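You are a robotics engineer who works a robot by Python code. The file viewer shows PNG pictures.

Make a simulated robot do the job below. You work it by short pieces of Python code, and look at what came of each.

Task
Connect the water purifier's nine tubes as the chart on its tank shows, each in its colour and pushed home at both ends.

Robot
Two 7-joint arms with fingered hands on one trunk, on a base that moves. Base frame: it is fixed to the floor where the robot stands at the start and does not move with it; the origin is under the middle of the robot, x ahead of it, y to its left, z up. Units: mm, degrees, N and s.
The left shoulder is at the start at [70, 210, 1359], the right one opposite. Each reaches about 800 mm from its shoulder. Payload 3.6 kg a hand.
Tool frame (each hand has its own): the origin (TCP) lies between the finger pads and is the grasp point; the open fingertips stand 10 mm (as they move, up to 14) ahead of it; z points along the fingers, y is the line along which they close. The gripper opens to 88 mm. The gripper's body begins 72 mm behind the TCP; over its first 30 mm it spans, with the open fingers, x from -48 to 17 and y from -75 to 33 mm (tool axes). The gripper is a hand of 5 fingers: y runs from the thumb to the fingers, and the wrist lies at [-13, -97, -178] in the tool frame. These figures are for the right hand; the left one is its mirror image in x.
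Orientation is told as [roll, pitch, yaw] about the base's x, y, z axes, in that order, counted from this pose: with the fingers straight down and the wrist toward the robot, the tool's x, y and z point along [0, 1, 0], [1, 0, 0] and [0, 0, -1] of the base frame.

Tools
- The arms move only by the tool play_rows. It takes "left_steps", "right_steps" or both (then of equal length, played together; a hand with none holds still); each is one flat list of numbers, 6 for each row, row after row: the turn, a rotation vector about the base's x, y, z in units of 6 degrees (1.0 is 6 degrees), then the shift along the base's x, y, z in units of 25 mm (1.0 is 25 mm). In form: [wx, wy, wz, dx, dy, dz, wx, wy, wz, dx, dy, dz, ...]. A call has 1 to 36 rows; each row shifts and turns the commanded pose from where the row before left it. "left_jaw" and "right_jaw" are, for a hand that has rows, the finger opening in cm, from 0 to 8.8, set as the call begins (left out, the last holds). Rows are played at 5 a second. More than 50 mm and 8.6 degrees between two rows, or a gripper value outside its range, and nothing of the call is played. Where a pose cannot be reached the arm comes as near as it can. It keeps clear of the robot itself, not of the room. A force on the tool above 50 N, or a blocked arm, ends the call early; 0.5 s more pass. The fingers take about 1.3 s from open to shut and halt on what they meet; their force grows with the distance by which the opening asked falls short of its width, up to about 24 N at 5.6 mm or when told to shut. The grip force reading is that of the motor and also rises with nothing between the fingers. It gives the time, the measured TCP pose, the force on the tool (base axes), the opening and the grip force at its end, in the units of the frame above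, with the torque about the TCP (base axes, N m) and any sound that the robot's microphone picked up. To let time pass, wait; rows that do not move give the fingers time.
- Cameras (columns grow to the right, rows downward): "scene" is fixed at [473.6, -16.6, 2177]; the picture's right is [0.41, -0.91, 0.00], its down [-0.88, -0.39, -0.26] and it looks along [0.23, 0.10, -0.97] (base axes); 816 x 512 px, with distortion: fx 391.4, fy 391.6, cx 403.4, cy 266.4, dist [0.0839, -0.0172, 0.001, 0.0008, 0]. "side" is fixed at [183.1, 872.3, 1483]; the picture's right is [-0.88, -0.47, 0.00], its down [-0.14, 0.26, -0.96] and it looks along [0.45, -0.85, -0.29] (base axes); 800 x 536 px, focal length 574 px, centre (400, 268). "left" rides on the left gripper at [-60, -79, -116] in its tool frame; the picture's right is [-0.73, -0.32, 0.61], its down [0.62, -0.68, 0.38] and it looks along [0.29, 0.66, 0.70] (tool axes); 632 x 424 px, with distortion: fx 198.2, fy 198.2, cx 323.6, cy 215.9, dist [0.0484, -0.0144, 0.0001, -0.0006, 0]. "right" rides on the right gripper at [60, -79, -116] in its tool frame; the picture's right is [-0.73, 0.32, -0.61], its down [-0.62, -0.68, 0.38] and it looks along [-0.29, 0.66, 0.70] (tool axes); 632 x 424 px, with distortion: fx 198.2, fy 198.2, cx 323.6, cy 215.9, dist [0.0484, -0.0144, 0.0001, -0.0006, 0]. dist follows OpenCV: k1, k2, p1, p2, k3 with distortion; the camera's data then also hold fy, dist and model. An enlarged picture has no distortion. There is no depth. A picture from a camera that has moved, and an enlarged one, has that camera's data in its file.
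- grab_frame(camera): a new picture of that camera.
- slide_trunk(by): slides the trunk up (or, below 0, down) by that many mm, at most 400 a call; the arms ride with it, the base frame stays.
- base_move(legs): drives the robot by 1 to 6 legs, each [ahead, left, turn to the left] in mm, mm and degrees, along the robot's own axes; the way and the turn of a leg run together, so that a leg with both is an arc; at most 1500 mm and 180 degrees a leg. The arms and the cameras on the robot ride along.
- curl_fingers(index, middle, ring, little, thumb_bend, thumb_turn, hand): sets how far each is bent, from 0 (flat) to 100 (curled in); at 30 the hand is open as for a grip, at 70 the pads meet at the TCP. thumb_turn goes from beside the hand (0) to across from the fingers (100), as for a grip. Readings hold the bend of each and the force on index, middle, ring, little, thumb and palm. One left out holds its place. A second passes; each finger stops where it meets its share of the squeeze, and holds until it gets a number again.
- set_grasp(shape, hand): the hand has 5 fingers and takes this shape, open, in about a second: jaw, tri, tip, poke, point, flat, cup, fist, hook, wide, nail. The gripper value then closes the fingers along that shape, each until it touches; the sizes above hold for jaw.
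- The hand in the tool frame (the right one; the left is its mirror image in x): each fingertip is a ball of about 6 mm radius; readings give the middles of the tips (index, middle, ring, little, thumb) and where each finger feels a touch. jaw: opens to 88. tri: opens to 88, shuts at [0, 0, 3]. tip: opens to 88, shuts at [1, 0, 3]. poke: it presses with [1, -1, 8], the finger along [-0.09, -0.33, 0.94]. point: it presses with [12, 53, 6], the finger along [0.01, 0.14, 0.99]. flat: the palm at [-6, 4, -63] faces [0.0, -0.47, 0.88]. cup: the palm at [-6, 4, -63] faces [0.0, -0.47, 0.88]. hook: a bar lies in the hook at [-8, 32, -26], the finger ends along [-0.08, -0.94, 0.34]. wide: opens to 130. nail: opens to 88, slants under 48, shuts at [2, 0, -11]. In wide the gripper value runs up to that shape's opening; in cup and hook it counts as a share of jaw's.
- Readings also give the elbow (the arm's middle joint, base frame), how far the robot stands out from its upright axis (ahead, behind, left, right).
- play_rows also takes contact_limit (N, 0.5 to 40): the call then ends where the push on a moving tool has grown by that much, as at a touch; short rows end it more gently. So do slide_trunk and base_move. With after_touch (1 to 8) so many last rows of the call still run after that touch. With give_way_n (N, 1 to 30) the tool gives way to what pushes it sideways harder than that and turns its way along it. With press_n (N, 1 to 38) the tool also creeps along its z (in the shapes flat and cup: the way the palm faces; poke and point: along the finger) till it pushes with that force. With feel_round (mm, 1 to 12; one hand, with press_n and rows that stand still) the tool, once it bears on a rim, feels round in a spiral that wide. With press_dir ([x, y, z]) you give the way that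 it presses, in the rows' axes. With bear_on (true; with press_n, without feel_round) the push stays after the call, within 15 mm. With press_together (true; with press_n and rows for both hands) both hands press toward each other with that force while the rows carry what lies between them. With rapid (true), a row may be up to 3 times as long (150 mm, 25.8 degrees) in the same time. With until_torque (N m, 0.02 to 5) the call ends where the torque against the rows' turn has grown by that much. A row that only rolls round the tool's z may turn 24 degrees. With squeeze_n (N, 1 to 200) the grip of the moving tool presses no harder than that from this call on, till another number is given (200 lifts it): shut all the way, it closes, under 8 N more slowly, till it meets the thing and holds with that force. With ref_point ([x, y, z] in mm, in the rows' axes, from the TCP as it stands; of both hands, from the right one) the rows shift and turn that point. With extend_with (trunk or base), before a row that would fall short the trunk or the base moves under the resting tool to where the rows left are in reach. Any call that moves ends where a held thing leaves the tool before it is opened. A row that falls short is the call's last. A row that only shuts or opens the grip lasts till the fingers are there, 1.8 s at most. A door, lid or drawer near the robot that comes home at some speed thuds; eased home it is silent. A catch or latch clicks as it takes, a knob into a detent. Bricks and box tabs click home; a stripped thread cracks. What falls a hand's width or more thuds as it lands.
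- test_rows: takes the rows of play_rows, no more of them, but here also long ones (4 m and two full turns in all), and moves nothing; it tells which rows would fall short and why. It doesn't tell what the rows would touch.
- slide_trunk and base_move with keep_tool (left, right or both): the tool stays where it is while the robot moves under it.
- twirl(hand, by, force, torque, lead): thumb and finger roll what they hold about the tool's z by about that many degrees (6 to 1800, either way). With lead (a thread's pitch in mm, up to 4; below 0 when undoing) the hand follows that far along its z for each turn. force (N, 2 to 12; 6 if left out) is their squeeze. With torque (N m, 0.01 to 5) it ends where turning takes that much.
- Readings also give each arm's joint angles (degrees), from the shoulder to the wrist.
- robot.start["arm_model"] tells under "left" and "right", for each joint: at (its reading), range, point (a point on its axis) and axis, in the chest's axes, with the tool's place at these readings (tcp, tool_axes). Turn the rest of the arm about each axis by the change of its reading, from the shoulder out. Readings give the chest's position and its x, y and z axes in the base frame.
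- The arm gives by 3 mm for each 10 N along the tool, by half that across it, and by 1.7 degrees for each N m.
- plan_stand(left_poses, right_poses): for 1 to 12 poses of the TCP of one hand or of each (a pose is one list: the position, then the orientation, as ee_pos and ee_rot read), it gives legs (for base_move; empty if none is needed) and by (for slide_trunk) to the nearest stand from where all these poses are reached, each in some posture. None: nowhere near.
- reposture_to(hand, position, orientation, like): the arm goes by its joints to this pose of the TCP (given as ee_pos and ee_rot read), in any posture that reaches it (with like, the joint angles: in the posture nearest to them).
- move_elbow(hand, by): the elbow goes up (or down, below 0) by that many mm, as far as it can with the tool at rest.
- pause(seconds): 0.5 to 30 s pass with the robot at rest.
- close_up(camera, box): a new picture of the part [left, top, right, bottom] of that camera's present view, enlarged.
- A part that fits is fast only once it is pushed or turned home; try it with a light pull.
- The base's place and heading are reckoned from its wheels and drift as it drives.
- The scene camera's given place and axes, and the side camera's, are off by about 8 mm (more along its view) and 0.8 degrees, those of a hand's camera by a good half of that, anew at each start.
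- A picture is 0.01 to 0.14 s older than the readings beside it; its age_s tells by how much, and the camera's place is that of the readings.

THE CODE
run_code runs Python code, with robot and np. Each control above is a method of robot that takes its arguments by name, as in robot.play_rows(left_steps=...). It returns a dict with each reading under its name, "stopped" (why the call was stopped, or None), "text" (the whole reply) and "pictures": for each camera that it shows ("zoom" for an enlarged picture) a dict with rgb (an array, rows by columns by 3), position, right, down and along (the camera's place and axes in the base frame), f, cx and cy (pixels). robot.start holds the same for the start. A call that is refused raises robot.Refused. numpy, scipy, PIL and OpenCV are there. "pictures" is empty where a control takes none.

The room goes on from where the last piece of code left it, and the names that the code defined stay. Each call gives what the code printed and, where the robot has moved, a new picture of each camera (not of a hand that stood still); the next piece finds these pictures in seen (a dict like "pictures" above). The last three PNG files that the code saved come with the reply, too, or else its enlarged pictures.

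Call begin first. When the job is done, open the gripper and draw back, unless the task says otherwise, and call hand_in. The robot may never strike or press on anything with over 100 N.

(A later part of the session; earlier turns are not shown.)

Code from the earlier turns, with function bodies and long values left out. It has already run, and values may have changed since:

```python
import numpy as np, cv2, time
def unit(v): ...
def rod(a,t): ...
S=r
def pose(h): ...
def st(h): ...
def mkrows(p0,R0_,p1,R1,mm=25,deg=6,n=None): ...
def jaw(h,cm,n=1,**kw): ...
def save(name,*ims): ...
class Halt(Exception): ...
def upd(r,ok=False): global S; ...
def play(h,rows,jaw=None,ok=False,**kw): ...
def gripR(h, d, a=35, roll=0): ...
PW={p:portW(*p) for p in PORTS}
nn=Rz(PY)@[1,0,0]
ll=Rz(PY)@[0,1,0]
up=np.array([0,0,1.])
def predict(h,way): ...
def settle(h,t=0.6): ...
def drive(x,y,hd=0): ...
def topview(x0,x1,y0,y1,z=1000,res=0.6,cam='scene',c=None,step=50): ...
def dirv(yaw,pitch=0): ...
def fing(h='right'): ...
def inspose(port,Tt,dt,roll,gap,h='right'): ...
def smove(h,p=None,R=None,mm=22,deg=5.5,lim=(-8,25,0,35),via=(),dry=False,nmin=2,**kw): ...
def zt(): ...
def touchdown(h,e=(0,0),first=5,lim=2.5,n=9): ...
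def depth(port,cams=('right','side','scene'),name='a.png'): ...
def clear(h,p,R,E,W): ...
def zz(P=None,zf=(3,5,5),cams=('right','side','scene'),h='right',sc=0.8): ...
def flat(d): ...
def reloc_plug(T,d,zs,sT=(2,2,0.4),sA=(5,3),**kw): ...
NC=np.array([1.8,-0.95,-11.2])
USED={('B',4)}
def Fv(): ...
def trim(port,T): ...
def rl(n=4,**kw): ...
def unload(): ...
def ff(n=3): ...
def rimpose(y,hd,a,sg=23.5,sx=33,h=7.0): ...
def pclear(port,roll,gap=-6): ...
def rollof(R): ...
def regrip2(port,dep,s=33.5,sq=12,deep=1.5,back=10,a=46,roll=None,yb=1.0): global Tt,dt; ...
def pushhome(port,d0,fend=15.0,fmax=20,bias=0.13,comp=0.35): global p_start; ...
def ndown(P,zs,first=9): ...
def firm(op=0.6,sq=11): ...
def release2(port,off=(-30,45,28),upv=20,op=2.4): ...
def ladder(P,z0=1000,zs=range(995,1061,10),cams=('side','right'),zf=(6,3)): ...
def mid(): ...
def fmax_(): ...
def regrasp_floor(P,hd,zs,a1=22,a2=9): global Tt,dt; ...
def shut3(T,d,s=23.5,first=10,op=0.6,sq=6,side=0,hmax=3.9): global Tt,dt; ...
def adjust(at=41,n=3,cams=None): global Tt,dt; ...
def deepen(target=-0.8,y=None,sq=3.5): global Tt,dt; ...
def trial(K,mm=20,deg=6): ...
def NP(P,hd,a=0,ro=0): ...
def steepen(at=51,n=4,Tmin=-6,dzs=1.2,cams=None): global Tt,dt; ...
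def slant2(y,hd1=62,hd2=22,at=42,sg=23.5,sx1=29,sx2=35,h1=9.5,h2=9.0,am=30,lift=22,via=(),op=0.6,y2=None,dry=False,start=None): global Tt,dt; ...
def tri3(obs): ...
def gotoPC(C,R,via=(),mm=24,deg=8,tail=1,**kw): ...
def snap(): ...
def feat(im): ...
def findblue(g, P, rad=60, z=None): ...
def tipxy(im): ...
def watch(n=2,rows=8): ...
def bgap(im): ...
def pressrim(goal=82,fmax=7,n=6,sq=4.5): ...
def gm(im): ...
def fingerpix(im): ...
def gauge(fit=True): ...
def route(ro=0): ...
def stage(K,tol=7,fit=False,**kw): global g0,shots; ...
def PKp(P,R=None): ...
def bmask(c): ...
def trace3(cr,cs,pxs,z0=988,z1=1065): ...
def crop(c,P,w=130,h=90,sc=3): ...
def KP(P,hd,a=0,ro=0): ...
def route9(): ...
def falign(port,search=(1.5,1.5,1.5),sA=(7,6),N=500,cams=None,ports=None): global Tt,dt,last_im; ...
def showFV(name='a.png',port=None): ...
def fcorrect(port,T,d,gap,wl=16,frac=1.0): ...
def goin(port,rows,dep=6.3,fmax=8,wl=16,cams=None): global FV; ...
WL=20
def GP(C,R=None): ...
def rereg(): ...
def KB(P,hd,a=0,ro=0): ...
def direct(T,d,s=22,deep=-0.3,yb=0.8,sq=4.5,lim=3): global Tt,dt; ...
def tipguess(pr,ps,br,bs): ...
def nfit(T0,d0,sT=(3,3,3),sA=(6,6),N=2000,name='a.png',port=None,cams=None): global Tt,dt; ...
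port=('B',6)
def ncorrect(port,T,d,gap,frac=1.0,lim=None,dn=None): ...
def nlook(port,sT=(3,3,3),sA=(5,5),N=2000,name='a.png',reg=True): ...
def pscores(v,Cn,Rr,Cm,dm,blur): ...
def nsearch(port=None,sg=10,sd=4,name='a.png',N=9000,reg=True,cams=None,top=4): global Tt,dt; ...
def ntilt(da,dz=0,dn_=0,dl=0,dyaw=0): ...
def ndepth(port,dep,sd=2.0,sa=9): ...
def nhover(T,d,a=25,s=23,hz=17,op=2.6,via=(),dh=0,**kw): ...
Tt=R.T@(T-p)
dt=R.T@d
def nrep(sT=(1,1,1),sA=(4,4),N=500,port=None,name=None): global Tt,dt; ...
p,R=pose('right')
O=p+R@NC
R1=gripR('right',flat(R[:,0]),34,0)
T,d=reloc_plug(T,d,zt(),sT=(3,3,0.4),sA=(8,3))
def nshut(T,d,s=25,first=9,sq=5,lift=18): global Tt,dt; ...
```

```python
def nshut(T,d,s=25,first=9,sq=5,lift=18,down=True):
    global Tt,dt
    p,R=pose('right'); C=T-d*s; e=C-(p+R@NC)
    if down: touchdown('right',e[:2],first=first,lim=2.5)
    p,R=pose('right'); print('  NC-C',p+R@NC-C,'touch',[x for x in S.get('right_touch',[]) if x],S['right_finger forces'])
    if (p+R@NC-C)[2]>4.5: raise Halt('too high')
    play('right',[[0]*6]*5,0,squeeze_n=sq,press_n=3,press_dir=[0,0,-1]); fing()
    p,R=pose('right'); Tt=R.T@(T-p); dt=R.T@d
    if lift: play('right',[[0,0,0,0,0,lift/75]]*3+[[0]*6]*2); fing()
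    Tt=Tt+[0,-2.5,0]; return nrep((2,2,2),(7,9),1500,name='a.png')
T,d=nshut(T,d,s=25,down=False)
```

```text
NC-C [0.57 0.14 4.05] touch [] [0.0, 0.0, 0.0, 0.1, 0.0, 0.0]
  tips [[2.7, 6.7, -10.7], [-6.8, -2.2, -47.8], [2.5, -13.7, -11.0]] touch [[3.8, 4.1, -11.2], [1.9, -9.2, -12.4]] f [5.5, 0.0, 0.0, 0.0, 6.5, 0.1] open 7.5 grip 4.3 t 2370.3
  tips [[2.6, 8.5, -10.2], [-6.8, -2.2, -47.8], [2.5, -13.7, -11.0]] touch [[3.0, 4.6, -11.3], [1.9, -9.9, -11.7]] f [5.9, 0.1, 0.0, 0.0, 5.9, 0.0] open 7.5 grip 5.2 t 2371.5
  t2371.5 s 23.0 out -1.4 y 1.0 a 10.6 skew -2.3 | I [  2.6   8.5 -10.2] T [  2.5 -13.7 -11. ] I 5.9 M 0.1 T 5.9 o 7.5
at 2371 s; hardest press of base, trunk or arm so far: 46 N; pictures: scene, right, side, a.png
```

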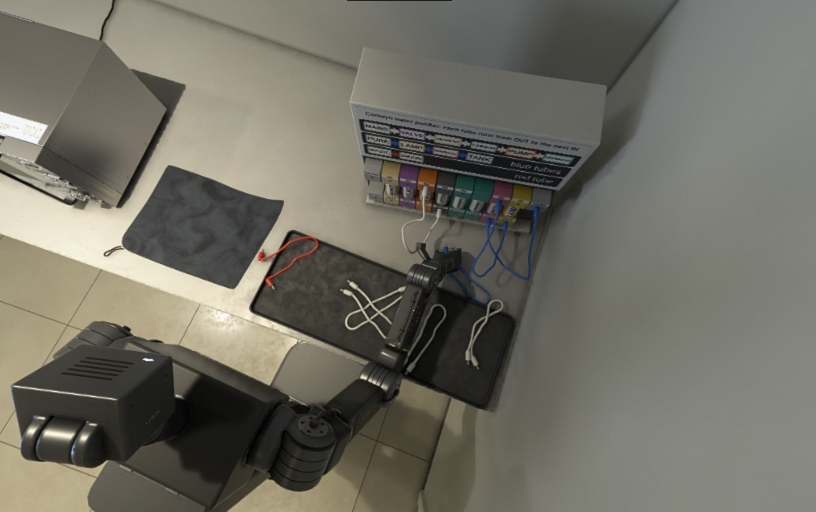

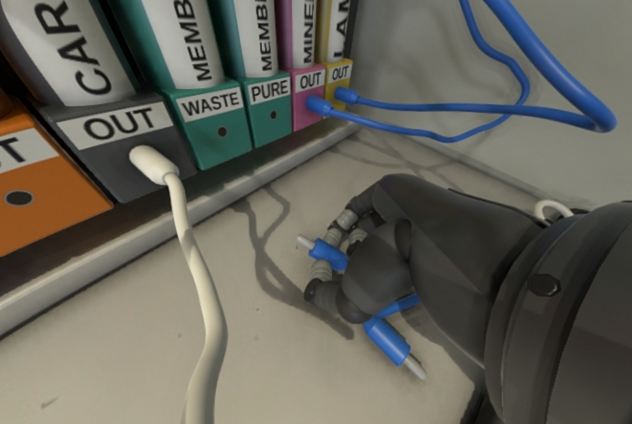

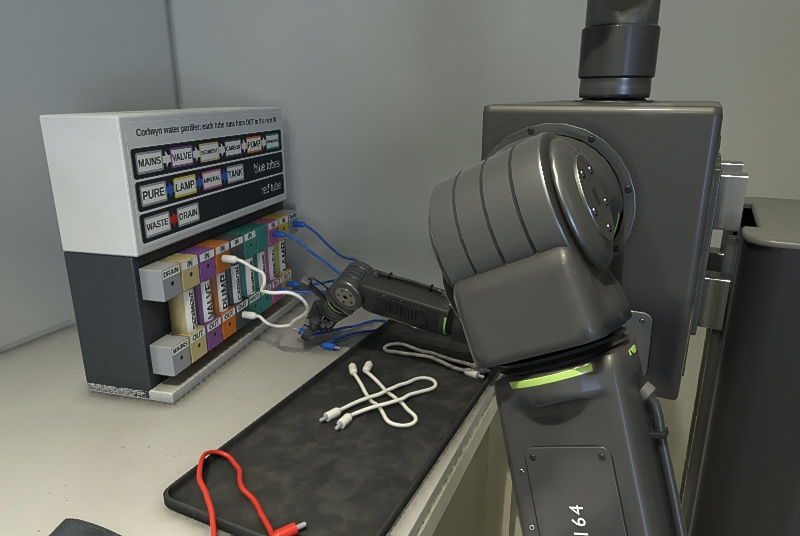

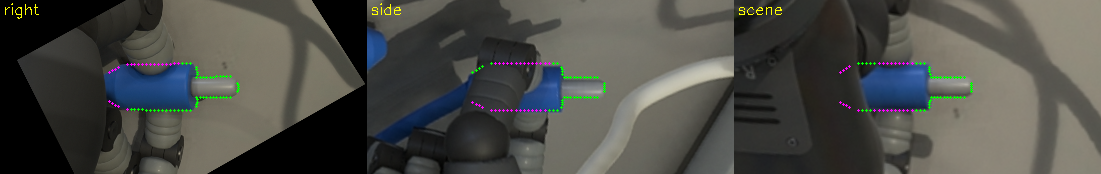

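```python
def nredo(a=27,s=26,op=2.4):
    global T,d
    p,R=pose('right'); O=p+R@NC; d0=R@dt; a0=np.degrees(np.arctan2(dt[2],dt[0])); hd=flat(R[:,0])
    R1=gripR('right',hd,np.clip(a0+8,0,27),0); O1=np.array([O[0],O[1],zt()+7+10]); smove('right',O1-R1@NC,R1,mm=10,contact_limit=3,ok=True)
    touchdown('right',(0,0),first=4,lim=2.0); p,R=pose('right'); T=p+R@Tt; T[2]=zt()+7; d=flat(R@dt); jaw('right',op,4)
    p,R=pose('right'); O=p+R@NC; R1=gripR('right',hd,a,0); smove('right',O+[0,0,14]-R1@NC,R1,via=[(p+[0,0,12],R)],mm=8,contact_limit=3,ok=True); settle('right',0.5)
    T,d=reloc_plug(T,d,zt(),sT=(3,3,0.4),sA=(8,3),name='b.png')
    return nshut(T,d,s=s,first=7)
T,d=nredo(26,26)
```

```text
>> stopped in row 9 (right hand): the force on the tool changed by as much as was asked; the commanded pose now lies on the row's line, as far along as the tool got
fit T [868.16   7.71 996.58] d [ 0.85  0.52 -0.03] yaw 31.4 pitch -1.9 ['right 37/45/77', 'side 39/43/75', 'scene 8/12/73']
  >> stopped in row 8 (right hand): the force on the tool changed by as much as was asked; the commanded pose now lies on the row's line, as far along as the tool got
  NC-C [-0.94 -1.46 -1.07] touch [[-8.3, 1.3, -20.1], [-2.2, -20.3, -4.5]] [0.0, 0.7, 0.0, 0.0, 0.7, 0.0]
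  tips [[2.5, 9.3, -10.7], [-7.4, -2.8, -46.3], [1.6, -12.6, -12.6]] touch [[3.1, 5.1, -11.1], [1.1, -10.7, -9.4]] f [4.6, 0.0, 0.1, 0.1, 6.9, 0.0] open 9.5 grip 4.7 t 2384.2
  tips [[2.6, 8.0, -10.1], [-7.0, -3.0, -47.7], [0.9, -12.5, -11.7]] touch [[1.6, 5.1, -9.7], [1.7, -9.2, -11.5]] f [3.3, 0.1, 0.1, 0.0, 3.4, 0.1] open 8.5 grip 2.8 t 2385.6
  t2385.6 s 27.1 out -0.9 y 2.0 a 22.7 skew -0.8 | I [  2.6   8.  -10.1] T [  0.9 -12.5 -11.7] I 3.3 M 0.1 T 3.4 o 8.5
at 2386 s; hardest press of base, trunk or arm so far: 46 N; pictures: scene, right, side, b.png, a.png
```

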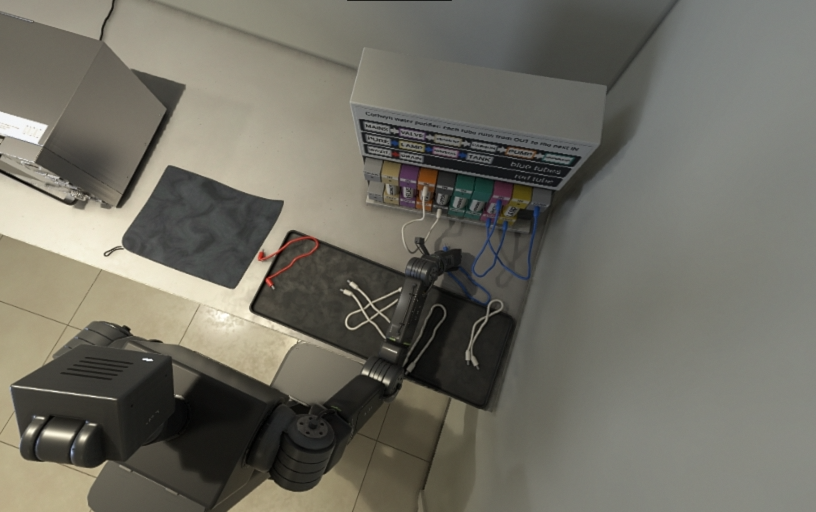

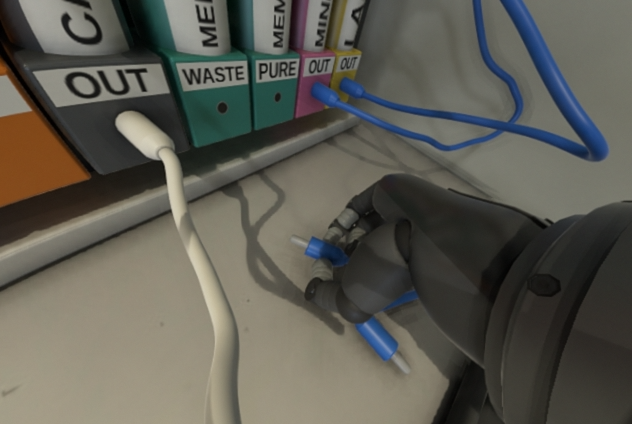

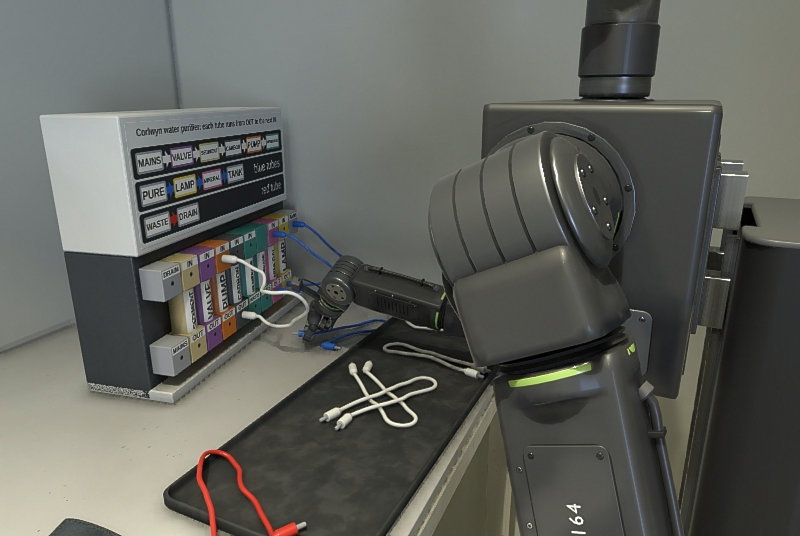

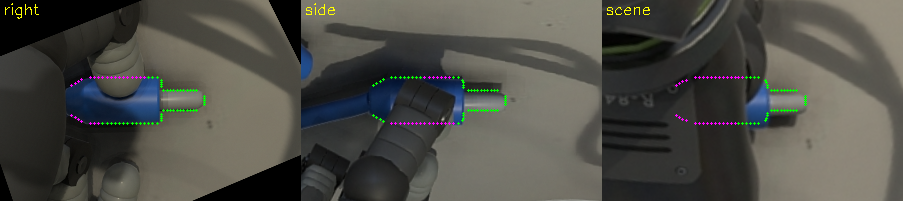

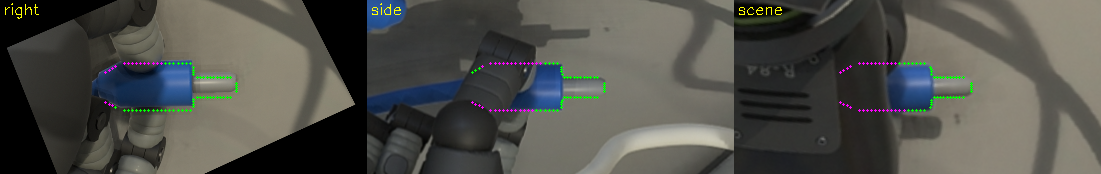

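```python
play('right',[[0]*6]*3,0,squeeze_n=8); nrep()
def NPo(Tw,hd,a,ro=0):
    R=gripR('right',dirv(hd),a,ro); return np.array(Tw,float)-R@Tt,R
p,R=pose('right'); p1,R1=NPo(PW[port]-nn*70,12.4,27)
smove('right',p1,R1,via=[(p+[0,-8,22],R)],mm=12,deg=4,contact_limit=4,ok=True); settle('right',0.5)
T,d=nrep((1.5,1.5,1.5),(8,10),1200,port=port,name='a.png'); st('right')
```

```text
t2386.2 s 27.0 out -0.8 y 1.4 a 22.6 skew 1.4 | I [  2.6   8.  -10.1] T [  0.9 -12.5 -11.7] I 3.2 M 0.1 T 3.3 o 8.5
  t2390.7 s 27.5 out -1.4 y 1.1 a 24.4 skew -0.4 | I [  2.6   8.  -10.1] T [  1.6 -12.8 -11.6] I 3.1 M 0.0 T 3.3 o 8.7
     gap 68.3 left 0.86 up -0.15 nose left 0.6 up 2.6
right t 2390.7 p [877.5, -59.2, 1046.9] rot [27.0, 0.1, -77.7] F [0.6, -0.4, -0.6] M [0.01, -0.04, -0.01] open 8.7 grip 3.2 
   q [35.7, 10.8, -4.4, 66.3, -20.6, -70.4, 88.5] elbow [474.2, 25.8, 1172.0]
at 2391 s; hardest press of base, trunk or arm so far: 46 N; pictures: scene, right, side, a.png
```

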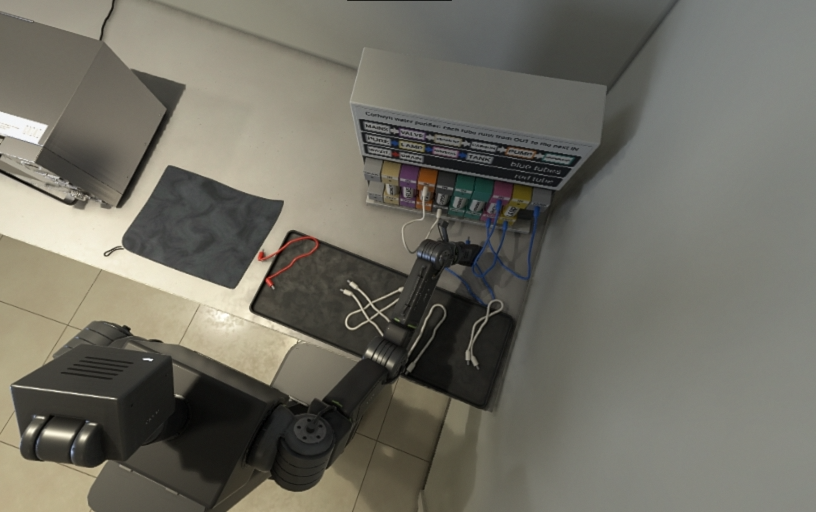

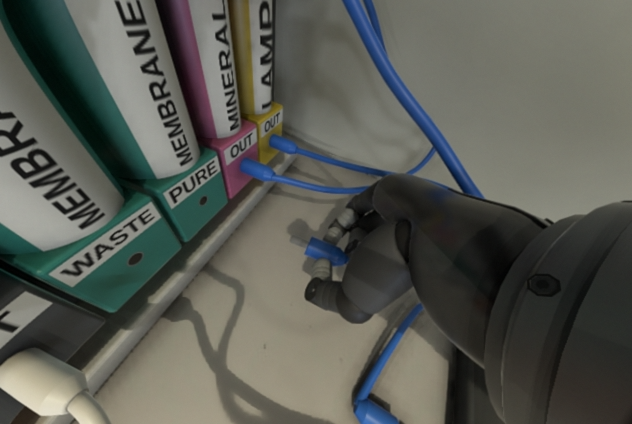

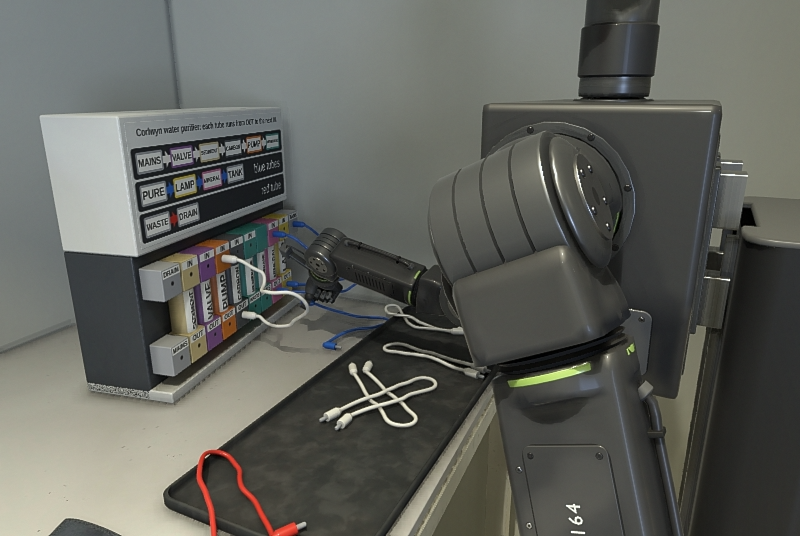

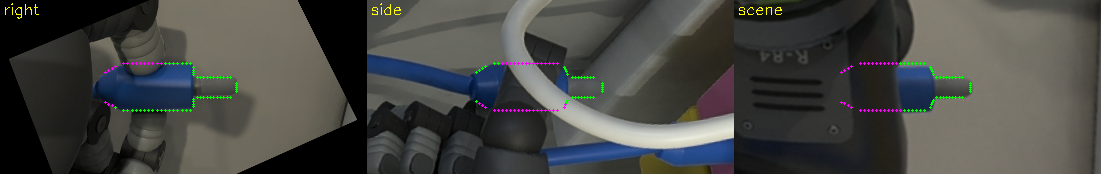

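```python
drive(223,296,-0.3); rereg(); T,d=nrep((1.5,1.5,1.5),(5,5),600,port=port)
p1,R1=NPo(PW[port]-nn*9,12.4,30)
smove('right',p1,R1,mm=10,deg=4,lim=(-8,25,-1,35),contact_limit=3,ok=True); settle('right',0.5); rl()
T,d=nrep((1.5,1.5,1.5),(5,5),600,port=port,name='a.png'); st('right')
```

```text
base [219.7, 300.3, -0.7]
reloc [('B5', 0.95), ('B6', 0.94)] change [-0.84  1.49 -0.9  -0.01] rms 0.00
reloc [('B5', 0.95), ('B6', 0.94)] change [ 0.02  0.   -0.01  0.  ] rms 0.00
  t2392.1 s 27.9 out 0.7 y 1.2 a 21.7 skew -2.6 | I [  2.6   8.  -10.1] T [  0.5 -13.9 -12.5] I 3.2 M 0.1 T 3.2 o 8.7
     gap 52.5 left 0.44 up 0.07 nose left 2.8 up 5.2
reloc [('B5', 0.84), ('B6', 0.84)] change [ 0.09 -1.17  0.47 -0.01] rms 0.01
  t2395.8 s 27.7 out 0.5 y 2.8 a 22.4 skew -2.5 | I [  2.6   8.  -10.1] T [  0.5 -13.9 -12.5] I 3.3 M 0.1 T 3.2 o 8.7
     gap 10.7 left 0.23 up 0.84 nose left 2.7 up 7.6
right t 2395.8 p [934.1, -47.1, 1047.0] rot [30.0, 0.0, -77.7] F [0.3, 0.2, -0.6] M [0.01, 0.01, 0.05] open 8.7 grip 3.5 
   q [44.4, 8.6, -5.6, 50.1, -23.7, -61.1, 93.9] elbow [525.3, 41.2, 1200.8]
at 2396 s; hardest press of base, trunk or arm so far: 46 N; pictures: scene, right, left, side, a.png
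```

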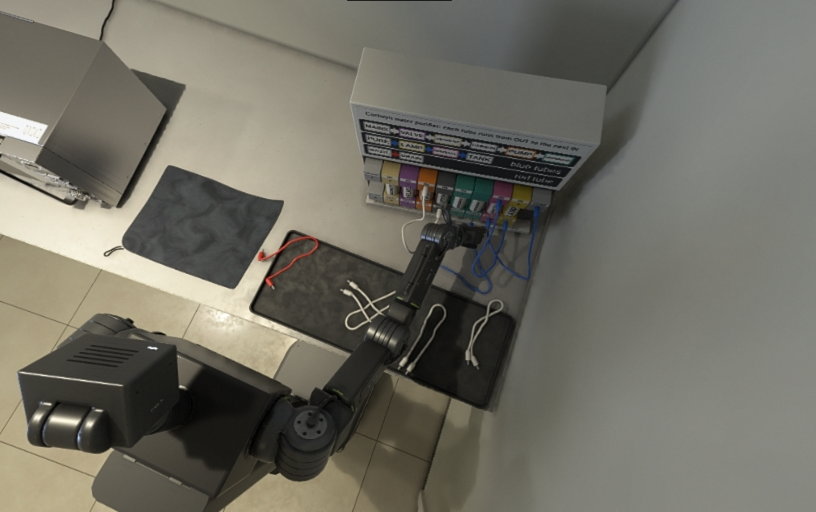

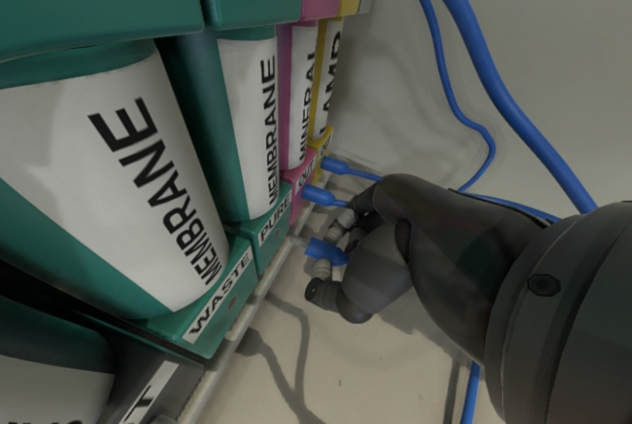

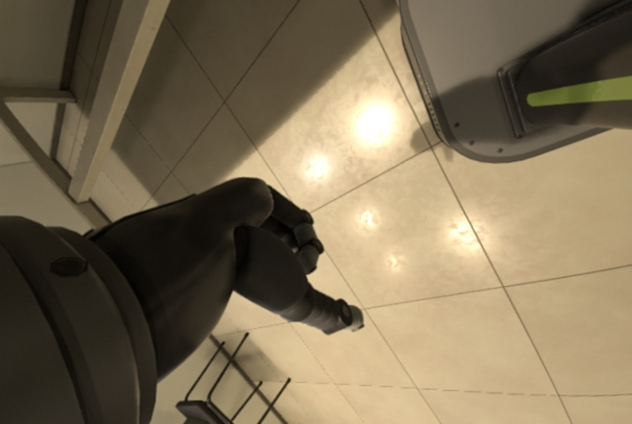

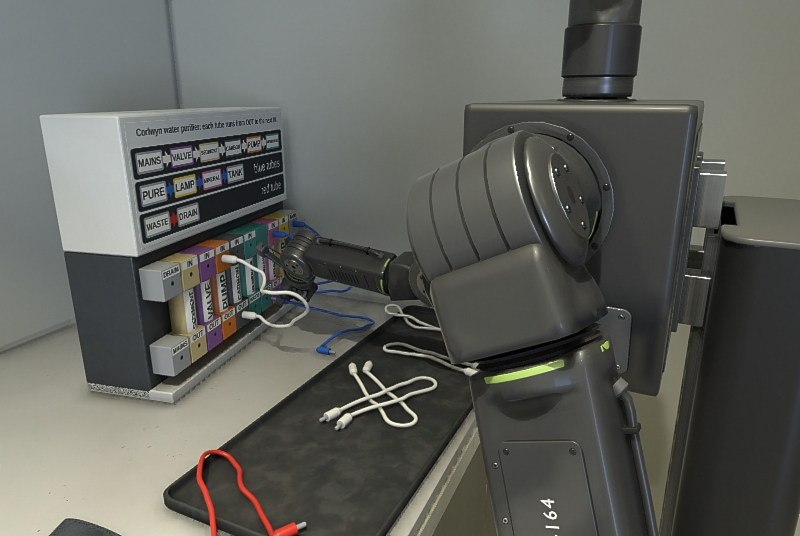

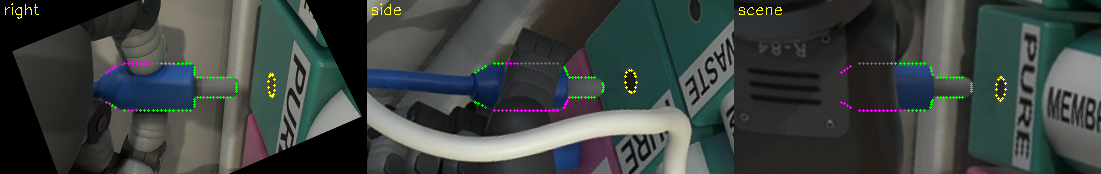

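```python
def nalign(port,T,d,gap,nose=0.0,lim=(-8,20,-1,WL)):
    p,R=pose('right'); dn=rod(-ll,np.radians(nose))@nn; w=np.cross(d,dn); Rc=rod(unit(w),np.arcsin(min(1,np.linalg.norm(w))))
    smove('right',PW[port]-nn*gap+Rc@(p-T),Rc@R,mm=6,deg=2.5,lim=lim,contact_limit=3,ok=True); settle('right',0.5)
def npush(d0,dep,fmax=7,step=1.8,rise=0.0,comp=0.35,kc=0.55,omin=3.0):
    p0,R=pose('right'); cmd=0; lu=np.zeros(3); log=[]; res='far'; risen=0
    for k in range(20):
        n=max(step,1.0-d0) if k==0 else step
        z=min(rise-risen,rise/3) if cmd+d0>2.2 else 0; risen+=z
        r=play('right',[[0,0,0,*((nn*n+lu+up*z)/25)]]+[[0]*6]*2,ok=True); cmd+=n; F=Fv(); adv=cmd+d0+kc*min(0,F[0]+0.4)
        log.append('c%.1f e%.1f Fn %.1f Fl %.1f Fu %.1f %s'%(cmd+d0,adv,*F,ff()))
        lu=ll*float(np.clip(comp*F[1],-0.8,0.8))*(abs(F[1])>1.2)+up*float(np.clip(comp*F[2],-0.8,0.8))*(abs(F[2])>1.4)
        if 'snap' in r['text'] or 'click' in r['text']: res='snap'; break
        if r.get('stopped'): res='stopped'; break
        if S['right_opening']<omin: res='grip'; break
        if -F[0]>3.0 and adv<1.2: res='missed'; break
        if -F[0]>fmax: res='force'; break
        if adv>dep: res='depth'; break
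    print('\n'.join(log)); print(res); return res
nalign(port,T,d,4,nose=6); T,d=nrep((0.7,0.7,0.7),(2,2),300,port=port); g=trim(port,T)
res=npush(-g,6.0,rise=2.4); T,d=nrep((2,1,1),(4,5),800,port=port,name='a.png')
```

```text
t2397.2 s 26.9 out 0.2 y 2.8 a 20.9 skew -3.4 | I [  2.6   8.  -10.1] T [  0.5 -13.9 -12.5] I 3.2 M 0.1 T 3.2 o 9.0
     gap 3.4 left 0.65 up 0.37 nose left 1.1 up 7.6
c1.0 e1.0 Fn -0.2 Fl -0.5 Fu -0.5 I 3.1 M 0.1 T 3.3 o 8.9
c2.8 e2.8 Fn -0.3 Fl 0.2 Fu 0.1 I 3.2 M 0.0 T 3.2 o 8.9
c4.6 e3.8 Fn -1.8 Fl -0.7 Fu -0.5 I 3.3 M 0.0 T 3.2 o 8.9
c6.4 e4.8 Fn -3.3 Fl -0.1 Fu -0.7 I 6.9 M 0.1 T 6.9 o 7.6
c8.2 e6.1 Fn -4.2 Fl 0.3 Fu -0.6 I 7.4 M 0.1 T 7.6 o 7.7
depth
  t2402.1 s 26.9 out 1.2 y 2.9 a 32.5 skew -3.7 | I [  2.6   8.  -10.1] T [  1.1 -11.9 -11.4] I 7.4 M 0.1 T 7.6 o 7.7
     gap -7.2 left -0.73 up -4.11 nose left 1.4 up -3.8
at 2402 s; hardest press of base, trunk or arm so far: 46 N; pictures: scene, right, side, a.png
```

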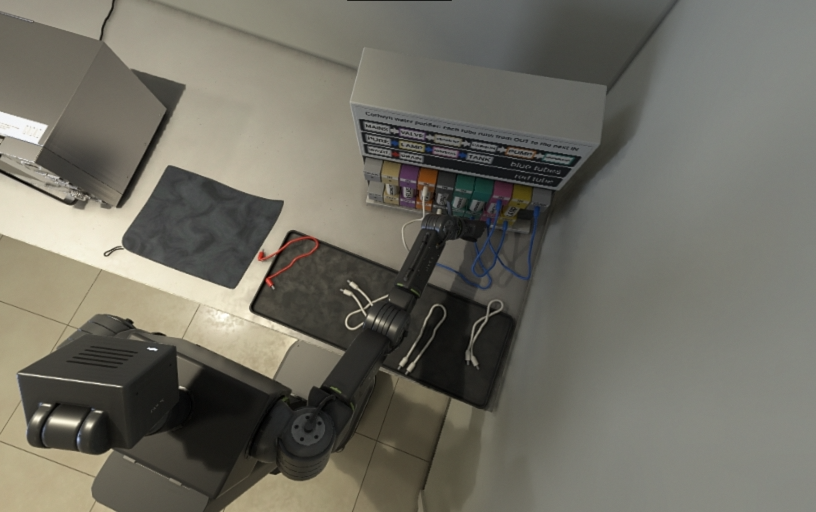

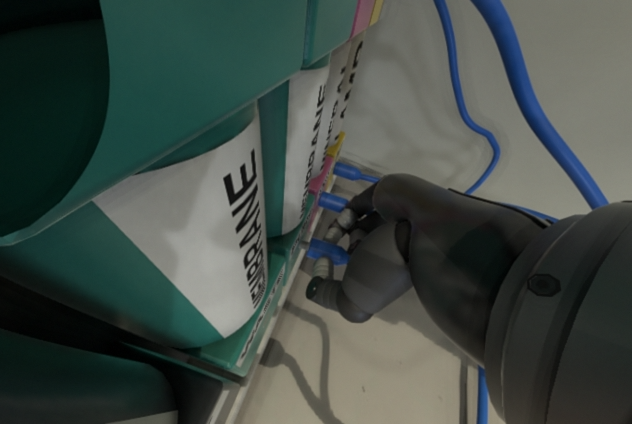

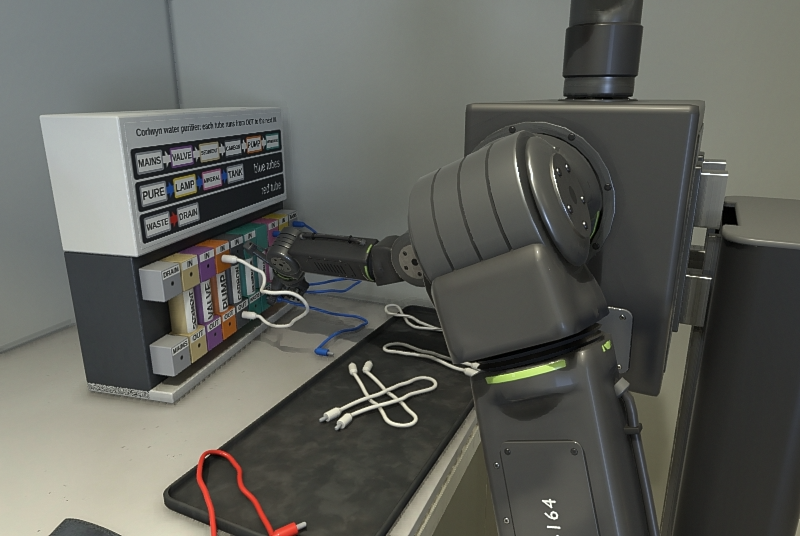

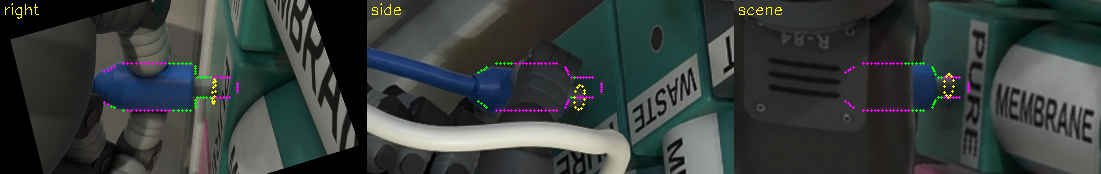

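```python
def npivot(da,n=4):
    p,R=pose('right'); ft=np.array(S['right_fingertips']); O=p+R@((ft[0]+ft[4])/2); M=R.T@(O-p); R1=rod(-ll,np.radians(da))@R
    play('right',mkrows(p,R,O-R1@M,R1,n=n)+[[0]*6]*3); print('  pivot F',Fv(),ff(),S['right_finger forces'],'tilt %.1f'%np.degrees(np.arcsin(pose('right')[1][2,0])))
npivot(9)
play('right',[[0]*6]*3,0,squeeze_n=16); print(ff(),Fv())
def nhome(d0,fend=15.0,fmax=19,comp=0.35,kc=0.55):
    cmd=0; lu=np.zeros(3); log=[]; snap=False; res='far'; F0=min(0,Fv()[0]+0.4)
    for k in range(14):
        n=2.5 if -Fv()[0]<9 else 2.0
        r=play('right',[[0,0,0,*((nn*n+lu)/25)]]+[[0]*6]*2,ok=True); cmd+=n; F=Fv(); adv=cmd+d0+kc*(min(0,F[0]+0.4)-F0)
        sn='snap' in r['text'] or 'click' in r['text']; snap|=sn
        log.append('c%.1f e%.1f Fn %.1f Fl %.1f Fu %.1f %s%s'%(cmd+d0,adv,*F,ff(),' SNAP' if sn else ''))
        lu=ll*float(np.clip(comp*F[1],-0.8,0.8))*(abs(F[1])>1.2)+up*float(np.clip(comp*F[2],-0.8,0.8))*(abs(F[2])>1.5)
        if r.get('stopped'): res='stopped'; break
        if snap and -F[0]>fend: res='home'; break
        if -F[0]>fmax: res='force'; break
        if adv>17: res='slipped'; break
        if S['right_opening']<2.5: res='grip'; break
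    print('\n'.join(log)); print(res,S['right_finger forces']); return res
p,R=pose('right'); print(clear('right',p+nn*8,R,np.array(S['right_elbow']),p+R@[-13,-97,-178.]))
res=nhome(6.1); save('a.png',*zz(PW[port]-nn*15,zf=(4,6,6)))
```

```text
pivot F [-3.31 -0.62 -1.  ] I 8.3 M 0.1 T 8.1 o 8.4 [8.3, 0.1, 0.1, 0.0, 8.1, 0.0] tilt 37.3
I 14.1 M 0.0 T 13.6 o 7.4 [-2.83 -0.42 -1.21]
[ 59.55 103.23   3.13 182.48]
c8.6 e7.7 Fn -4.5 Fl 0.1 Fu -1.4 I 14.3 M 0.0 T 14.9 o 7.5
c11.1 e8.2 Fn -8.0 Fl 0.5 Fu -2.1 I 14.7 M 0.0 T 15.3 o 7.7
c13.6 e9.5 Fn -10.3 Fl 0.9 Fu -0.8 I 15.4 M 0.1 T 16.5 o 8.1
c15.6 e9.8 Fn -13.3 Fl 1.4 Fu -2.2 I 14.1 M 0.0 T 17.1 o 8.2
c17.6 e10.6 Fn -15.6 Fl 0.7 Fu -1.6 I 15.6 M 0.0 T 17.4 o 8.9
c19.6 e10.7 Fn -19.0 Fl 0.9 Fu 0.1 I 15.6 M 0.1 T 17.9 o 9.3
c21.6 e12.3 Fn -19.7 Fl 0.8 Fu 0.4 I 16.3 M 0.1 T 18.2 o 9.4
force [16.3, 0.1, 0.0, 0.0, 18.2, 0.0]
at 2410 s; hardest press of base, trunk or arm so far: 46 N; pictures: scene, right, side, a.png
```

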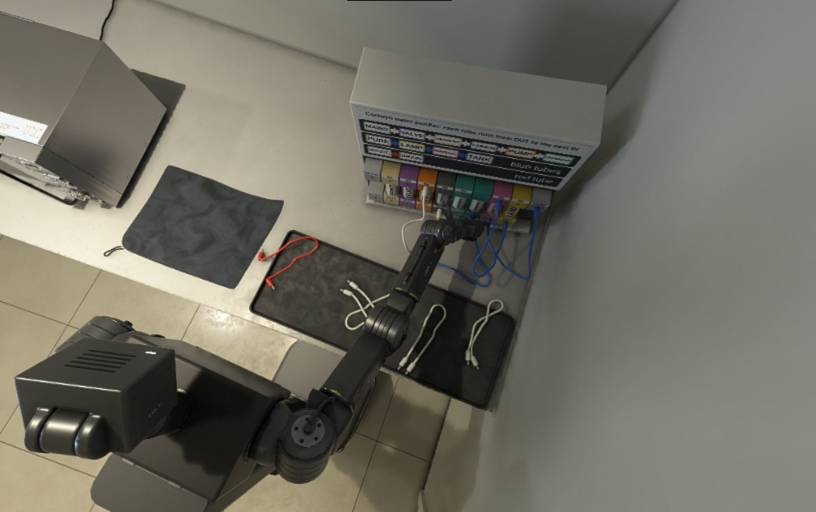

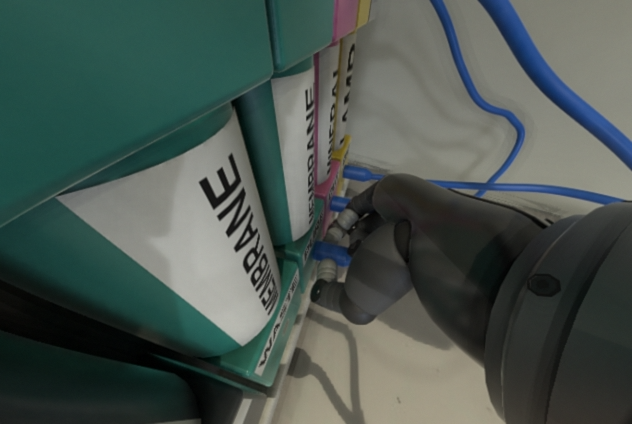

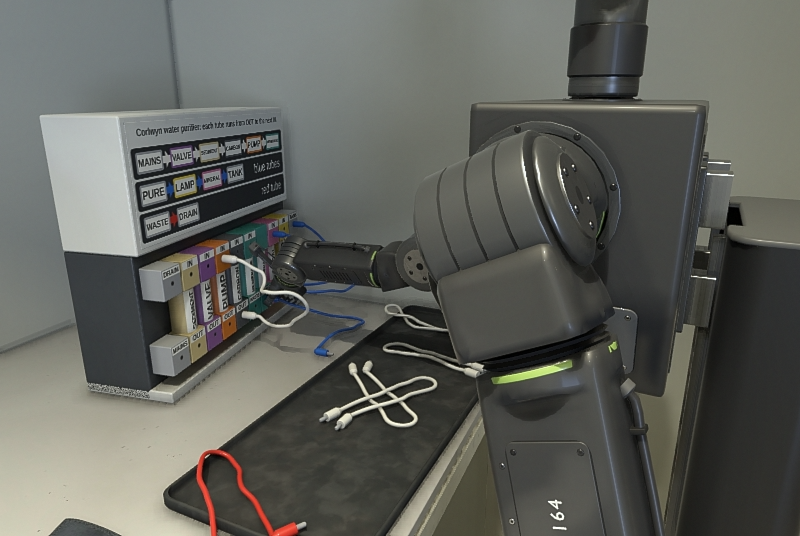

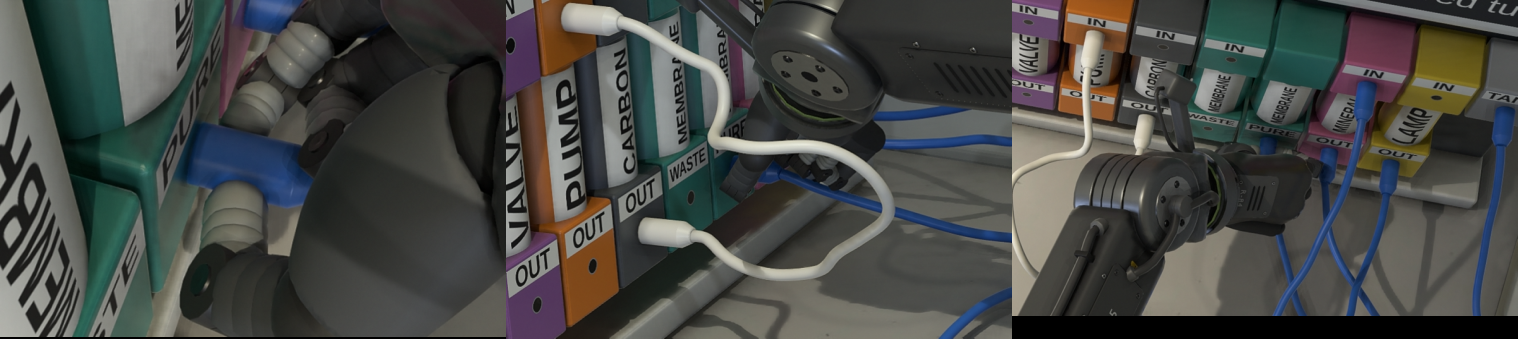

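```python
print(S['text'][-400:])
unload(); jaw('right',2.6,4); fing()
def nretreat(back=45,upz=10,left=0):
    p,R=pose('right'); smove('right',p+up*(22+upz)-nn*back+ll*left,R,via=[(p+up*10-nn*3,R),(p+up*22-nn*12,R)],mm=8,lim=(-8,20,-3,WL),contact_limit=3,ok=True); settle('right',0.5)
nretreat(); USED.add(port); rl(); depth(port)
```

```text
542.8, 49.2, 1228.4]
right joints allow a turn about the tool's z of: [10.0, -100.0]
trunk travel left (down, up): [-934.0, 6.0]
robot x, y, heading: [219.6, 300.3, -0.7]
stands out: [750.0, 267.0, 405.0, 378.0]
chest position: [217.4, 296.7, 1398.6]
chest axes: [[1.0, -0.0094, 0.0032], [0.0094, 1.0, 0.0007], [-0.0032, -0.0007, 1.0]]
hardest press of base, trunk or arm so far: 46 N
stops so far: 2
  tips [[1.0, 20.1, -10.2], [-7.7, -2.9, -38.3], [0.5, -20.4, -10.7]] touch [[-8.7, 1.2, -20.0]] f [0.1, 6.7, 0.1, 0.0, 0.1, 0.1] open 26.8 grip 0.0 t 2412.4
  off target by 5.3 mm 0.2 deg [ 2.59  0.86 -4.5 ]
reloc [('B5', 0.92)] change [-0.92  0.39 -0.47 -0.  ] rms 0.00
fit T [ 978.53  -35.63 1059.5 ] d [0.98 0.21 0.04] yaw 12.4 pitch 2.3 ['right 49/49/73', 'side 45/46/71', 'scene 42/49/73']
('B', 6) depth 12.67
at 2416 s; hardest press of base, trunk or arm so far: 46 N; pictures: scene, right, side, a.png
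```

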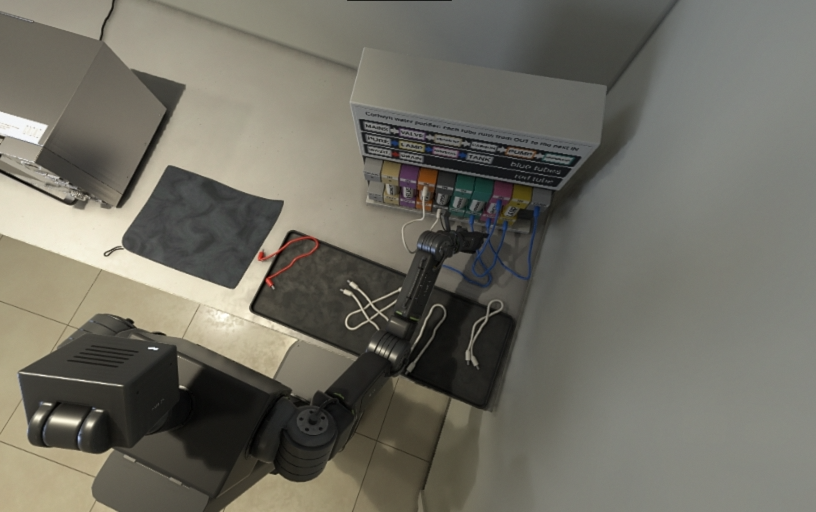

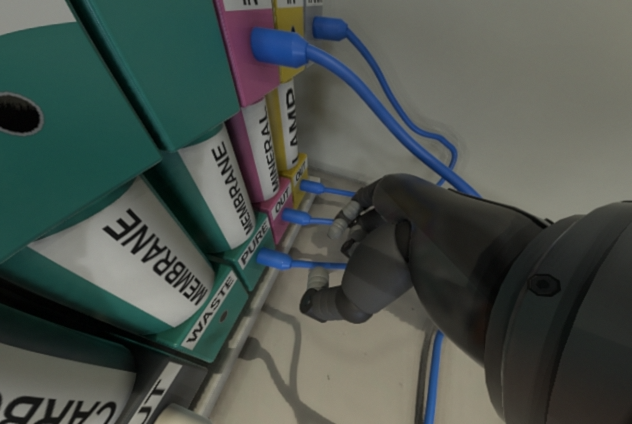

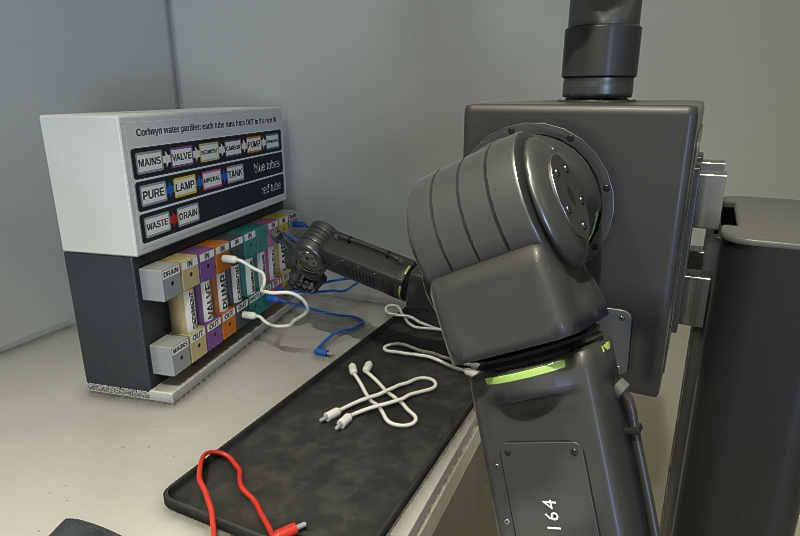

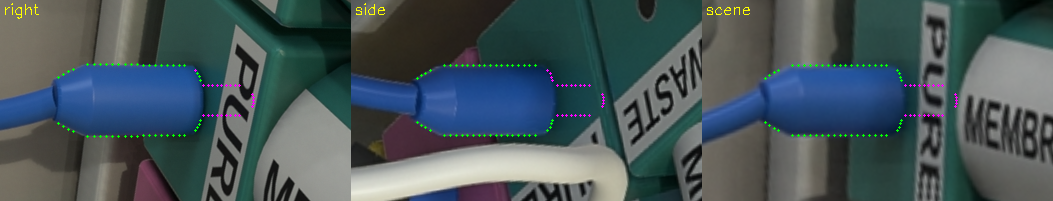

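```python
ims=[depth(q,name=None) for q in (('B',6),('B',7),('B',8),('B',4))]
save('a.png',np.vstack(ims))
save('b.png',topview(640,1000,-260,100,z=996,res=0.5),topview(640,1000,-260,100,z=996,res=0.5,cam='side'))
```

```text
fit T [ 978.53  -35.64 1059.49] d [0.98 0.21 0.04] yaw 12.4 pitch 2.3 ['right 49/49/73', 'side 45/46/71', 'scene 42/49/73']
('B', 6) depth 12.66
fit T [ 989.7   -84.53 1059.3 ] d [0.97 0.22 0.02] yaw 12.7 pitch 1.1 ['right 42/42/73', 'side 13/16/71', 'scene 35/41/71']
('B', 7) depth 13.30
fit T [1000.35 -133.61 1058.68] d [ 0.98  0.21 -0.01] yaw 11.9 pitch -0.4 ['right 41/42/73', 'side 0/0/71', 'scene 38/41/71']
('B', 8) depth 13.39
fit T [ 957.05   61.82 1059.32] d [0.98 0.2  0.  ] yaw 11.6 pitch 0.0 ['right 21/21/71', 'side 50/50/69', 'scene 27/31/71']
('B', 4) depth 12.15
at 2416 s; hardest press of base, trunk or arm so far: 46 N; pictures: a.png, b.png
```

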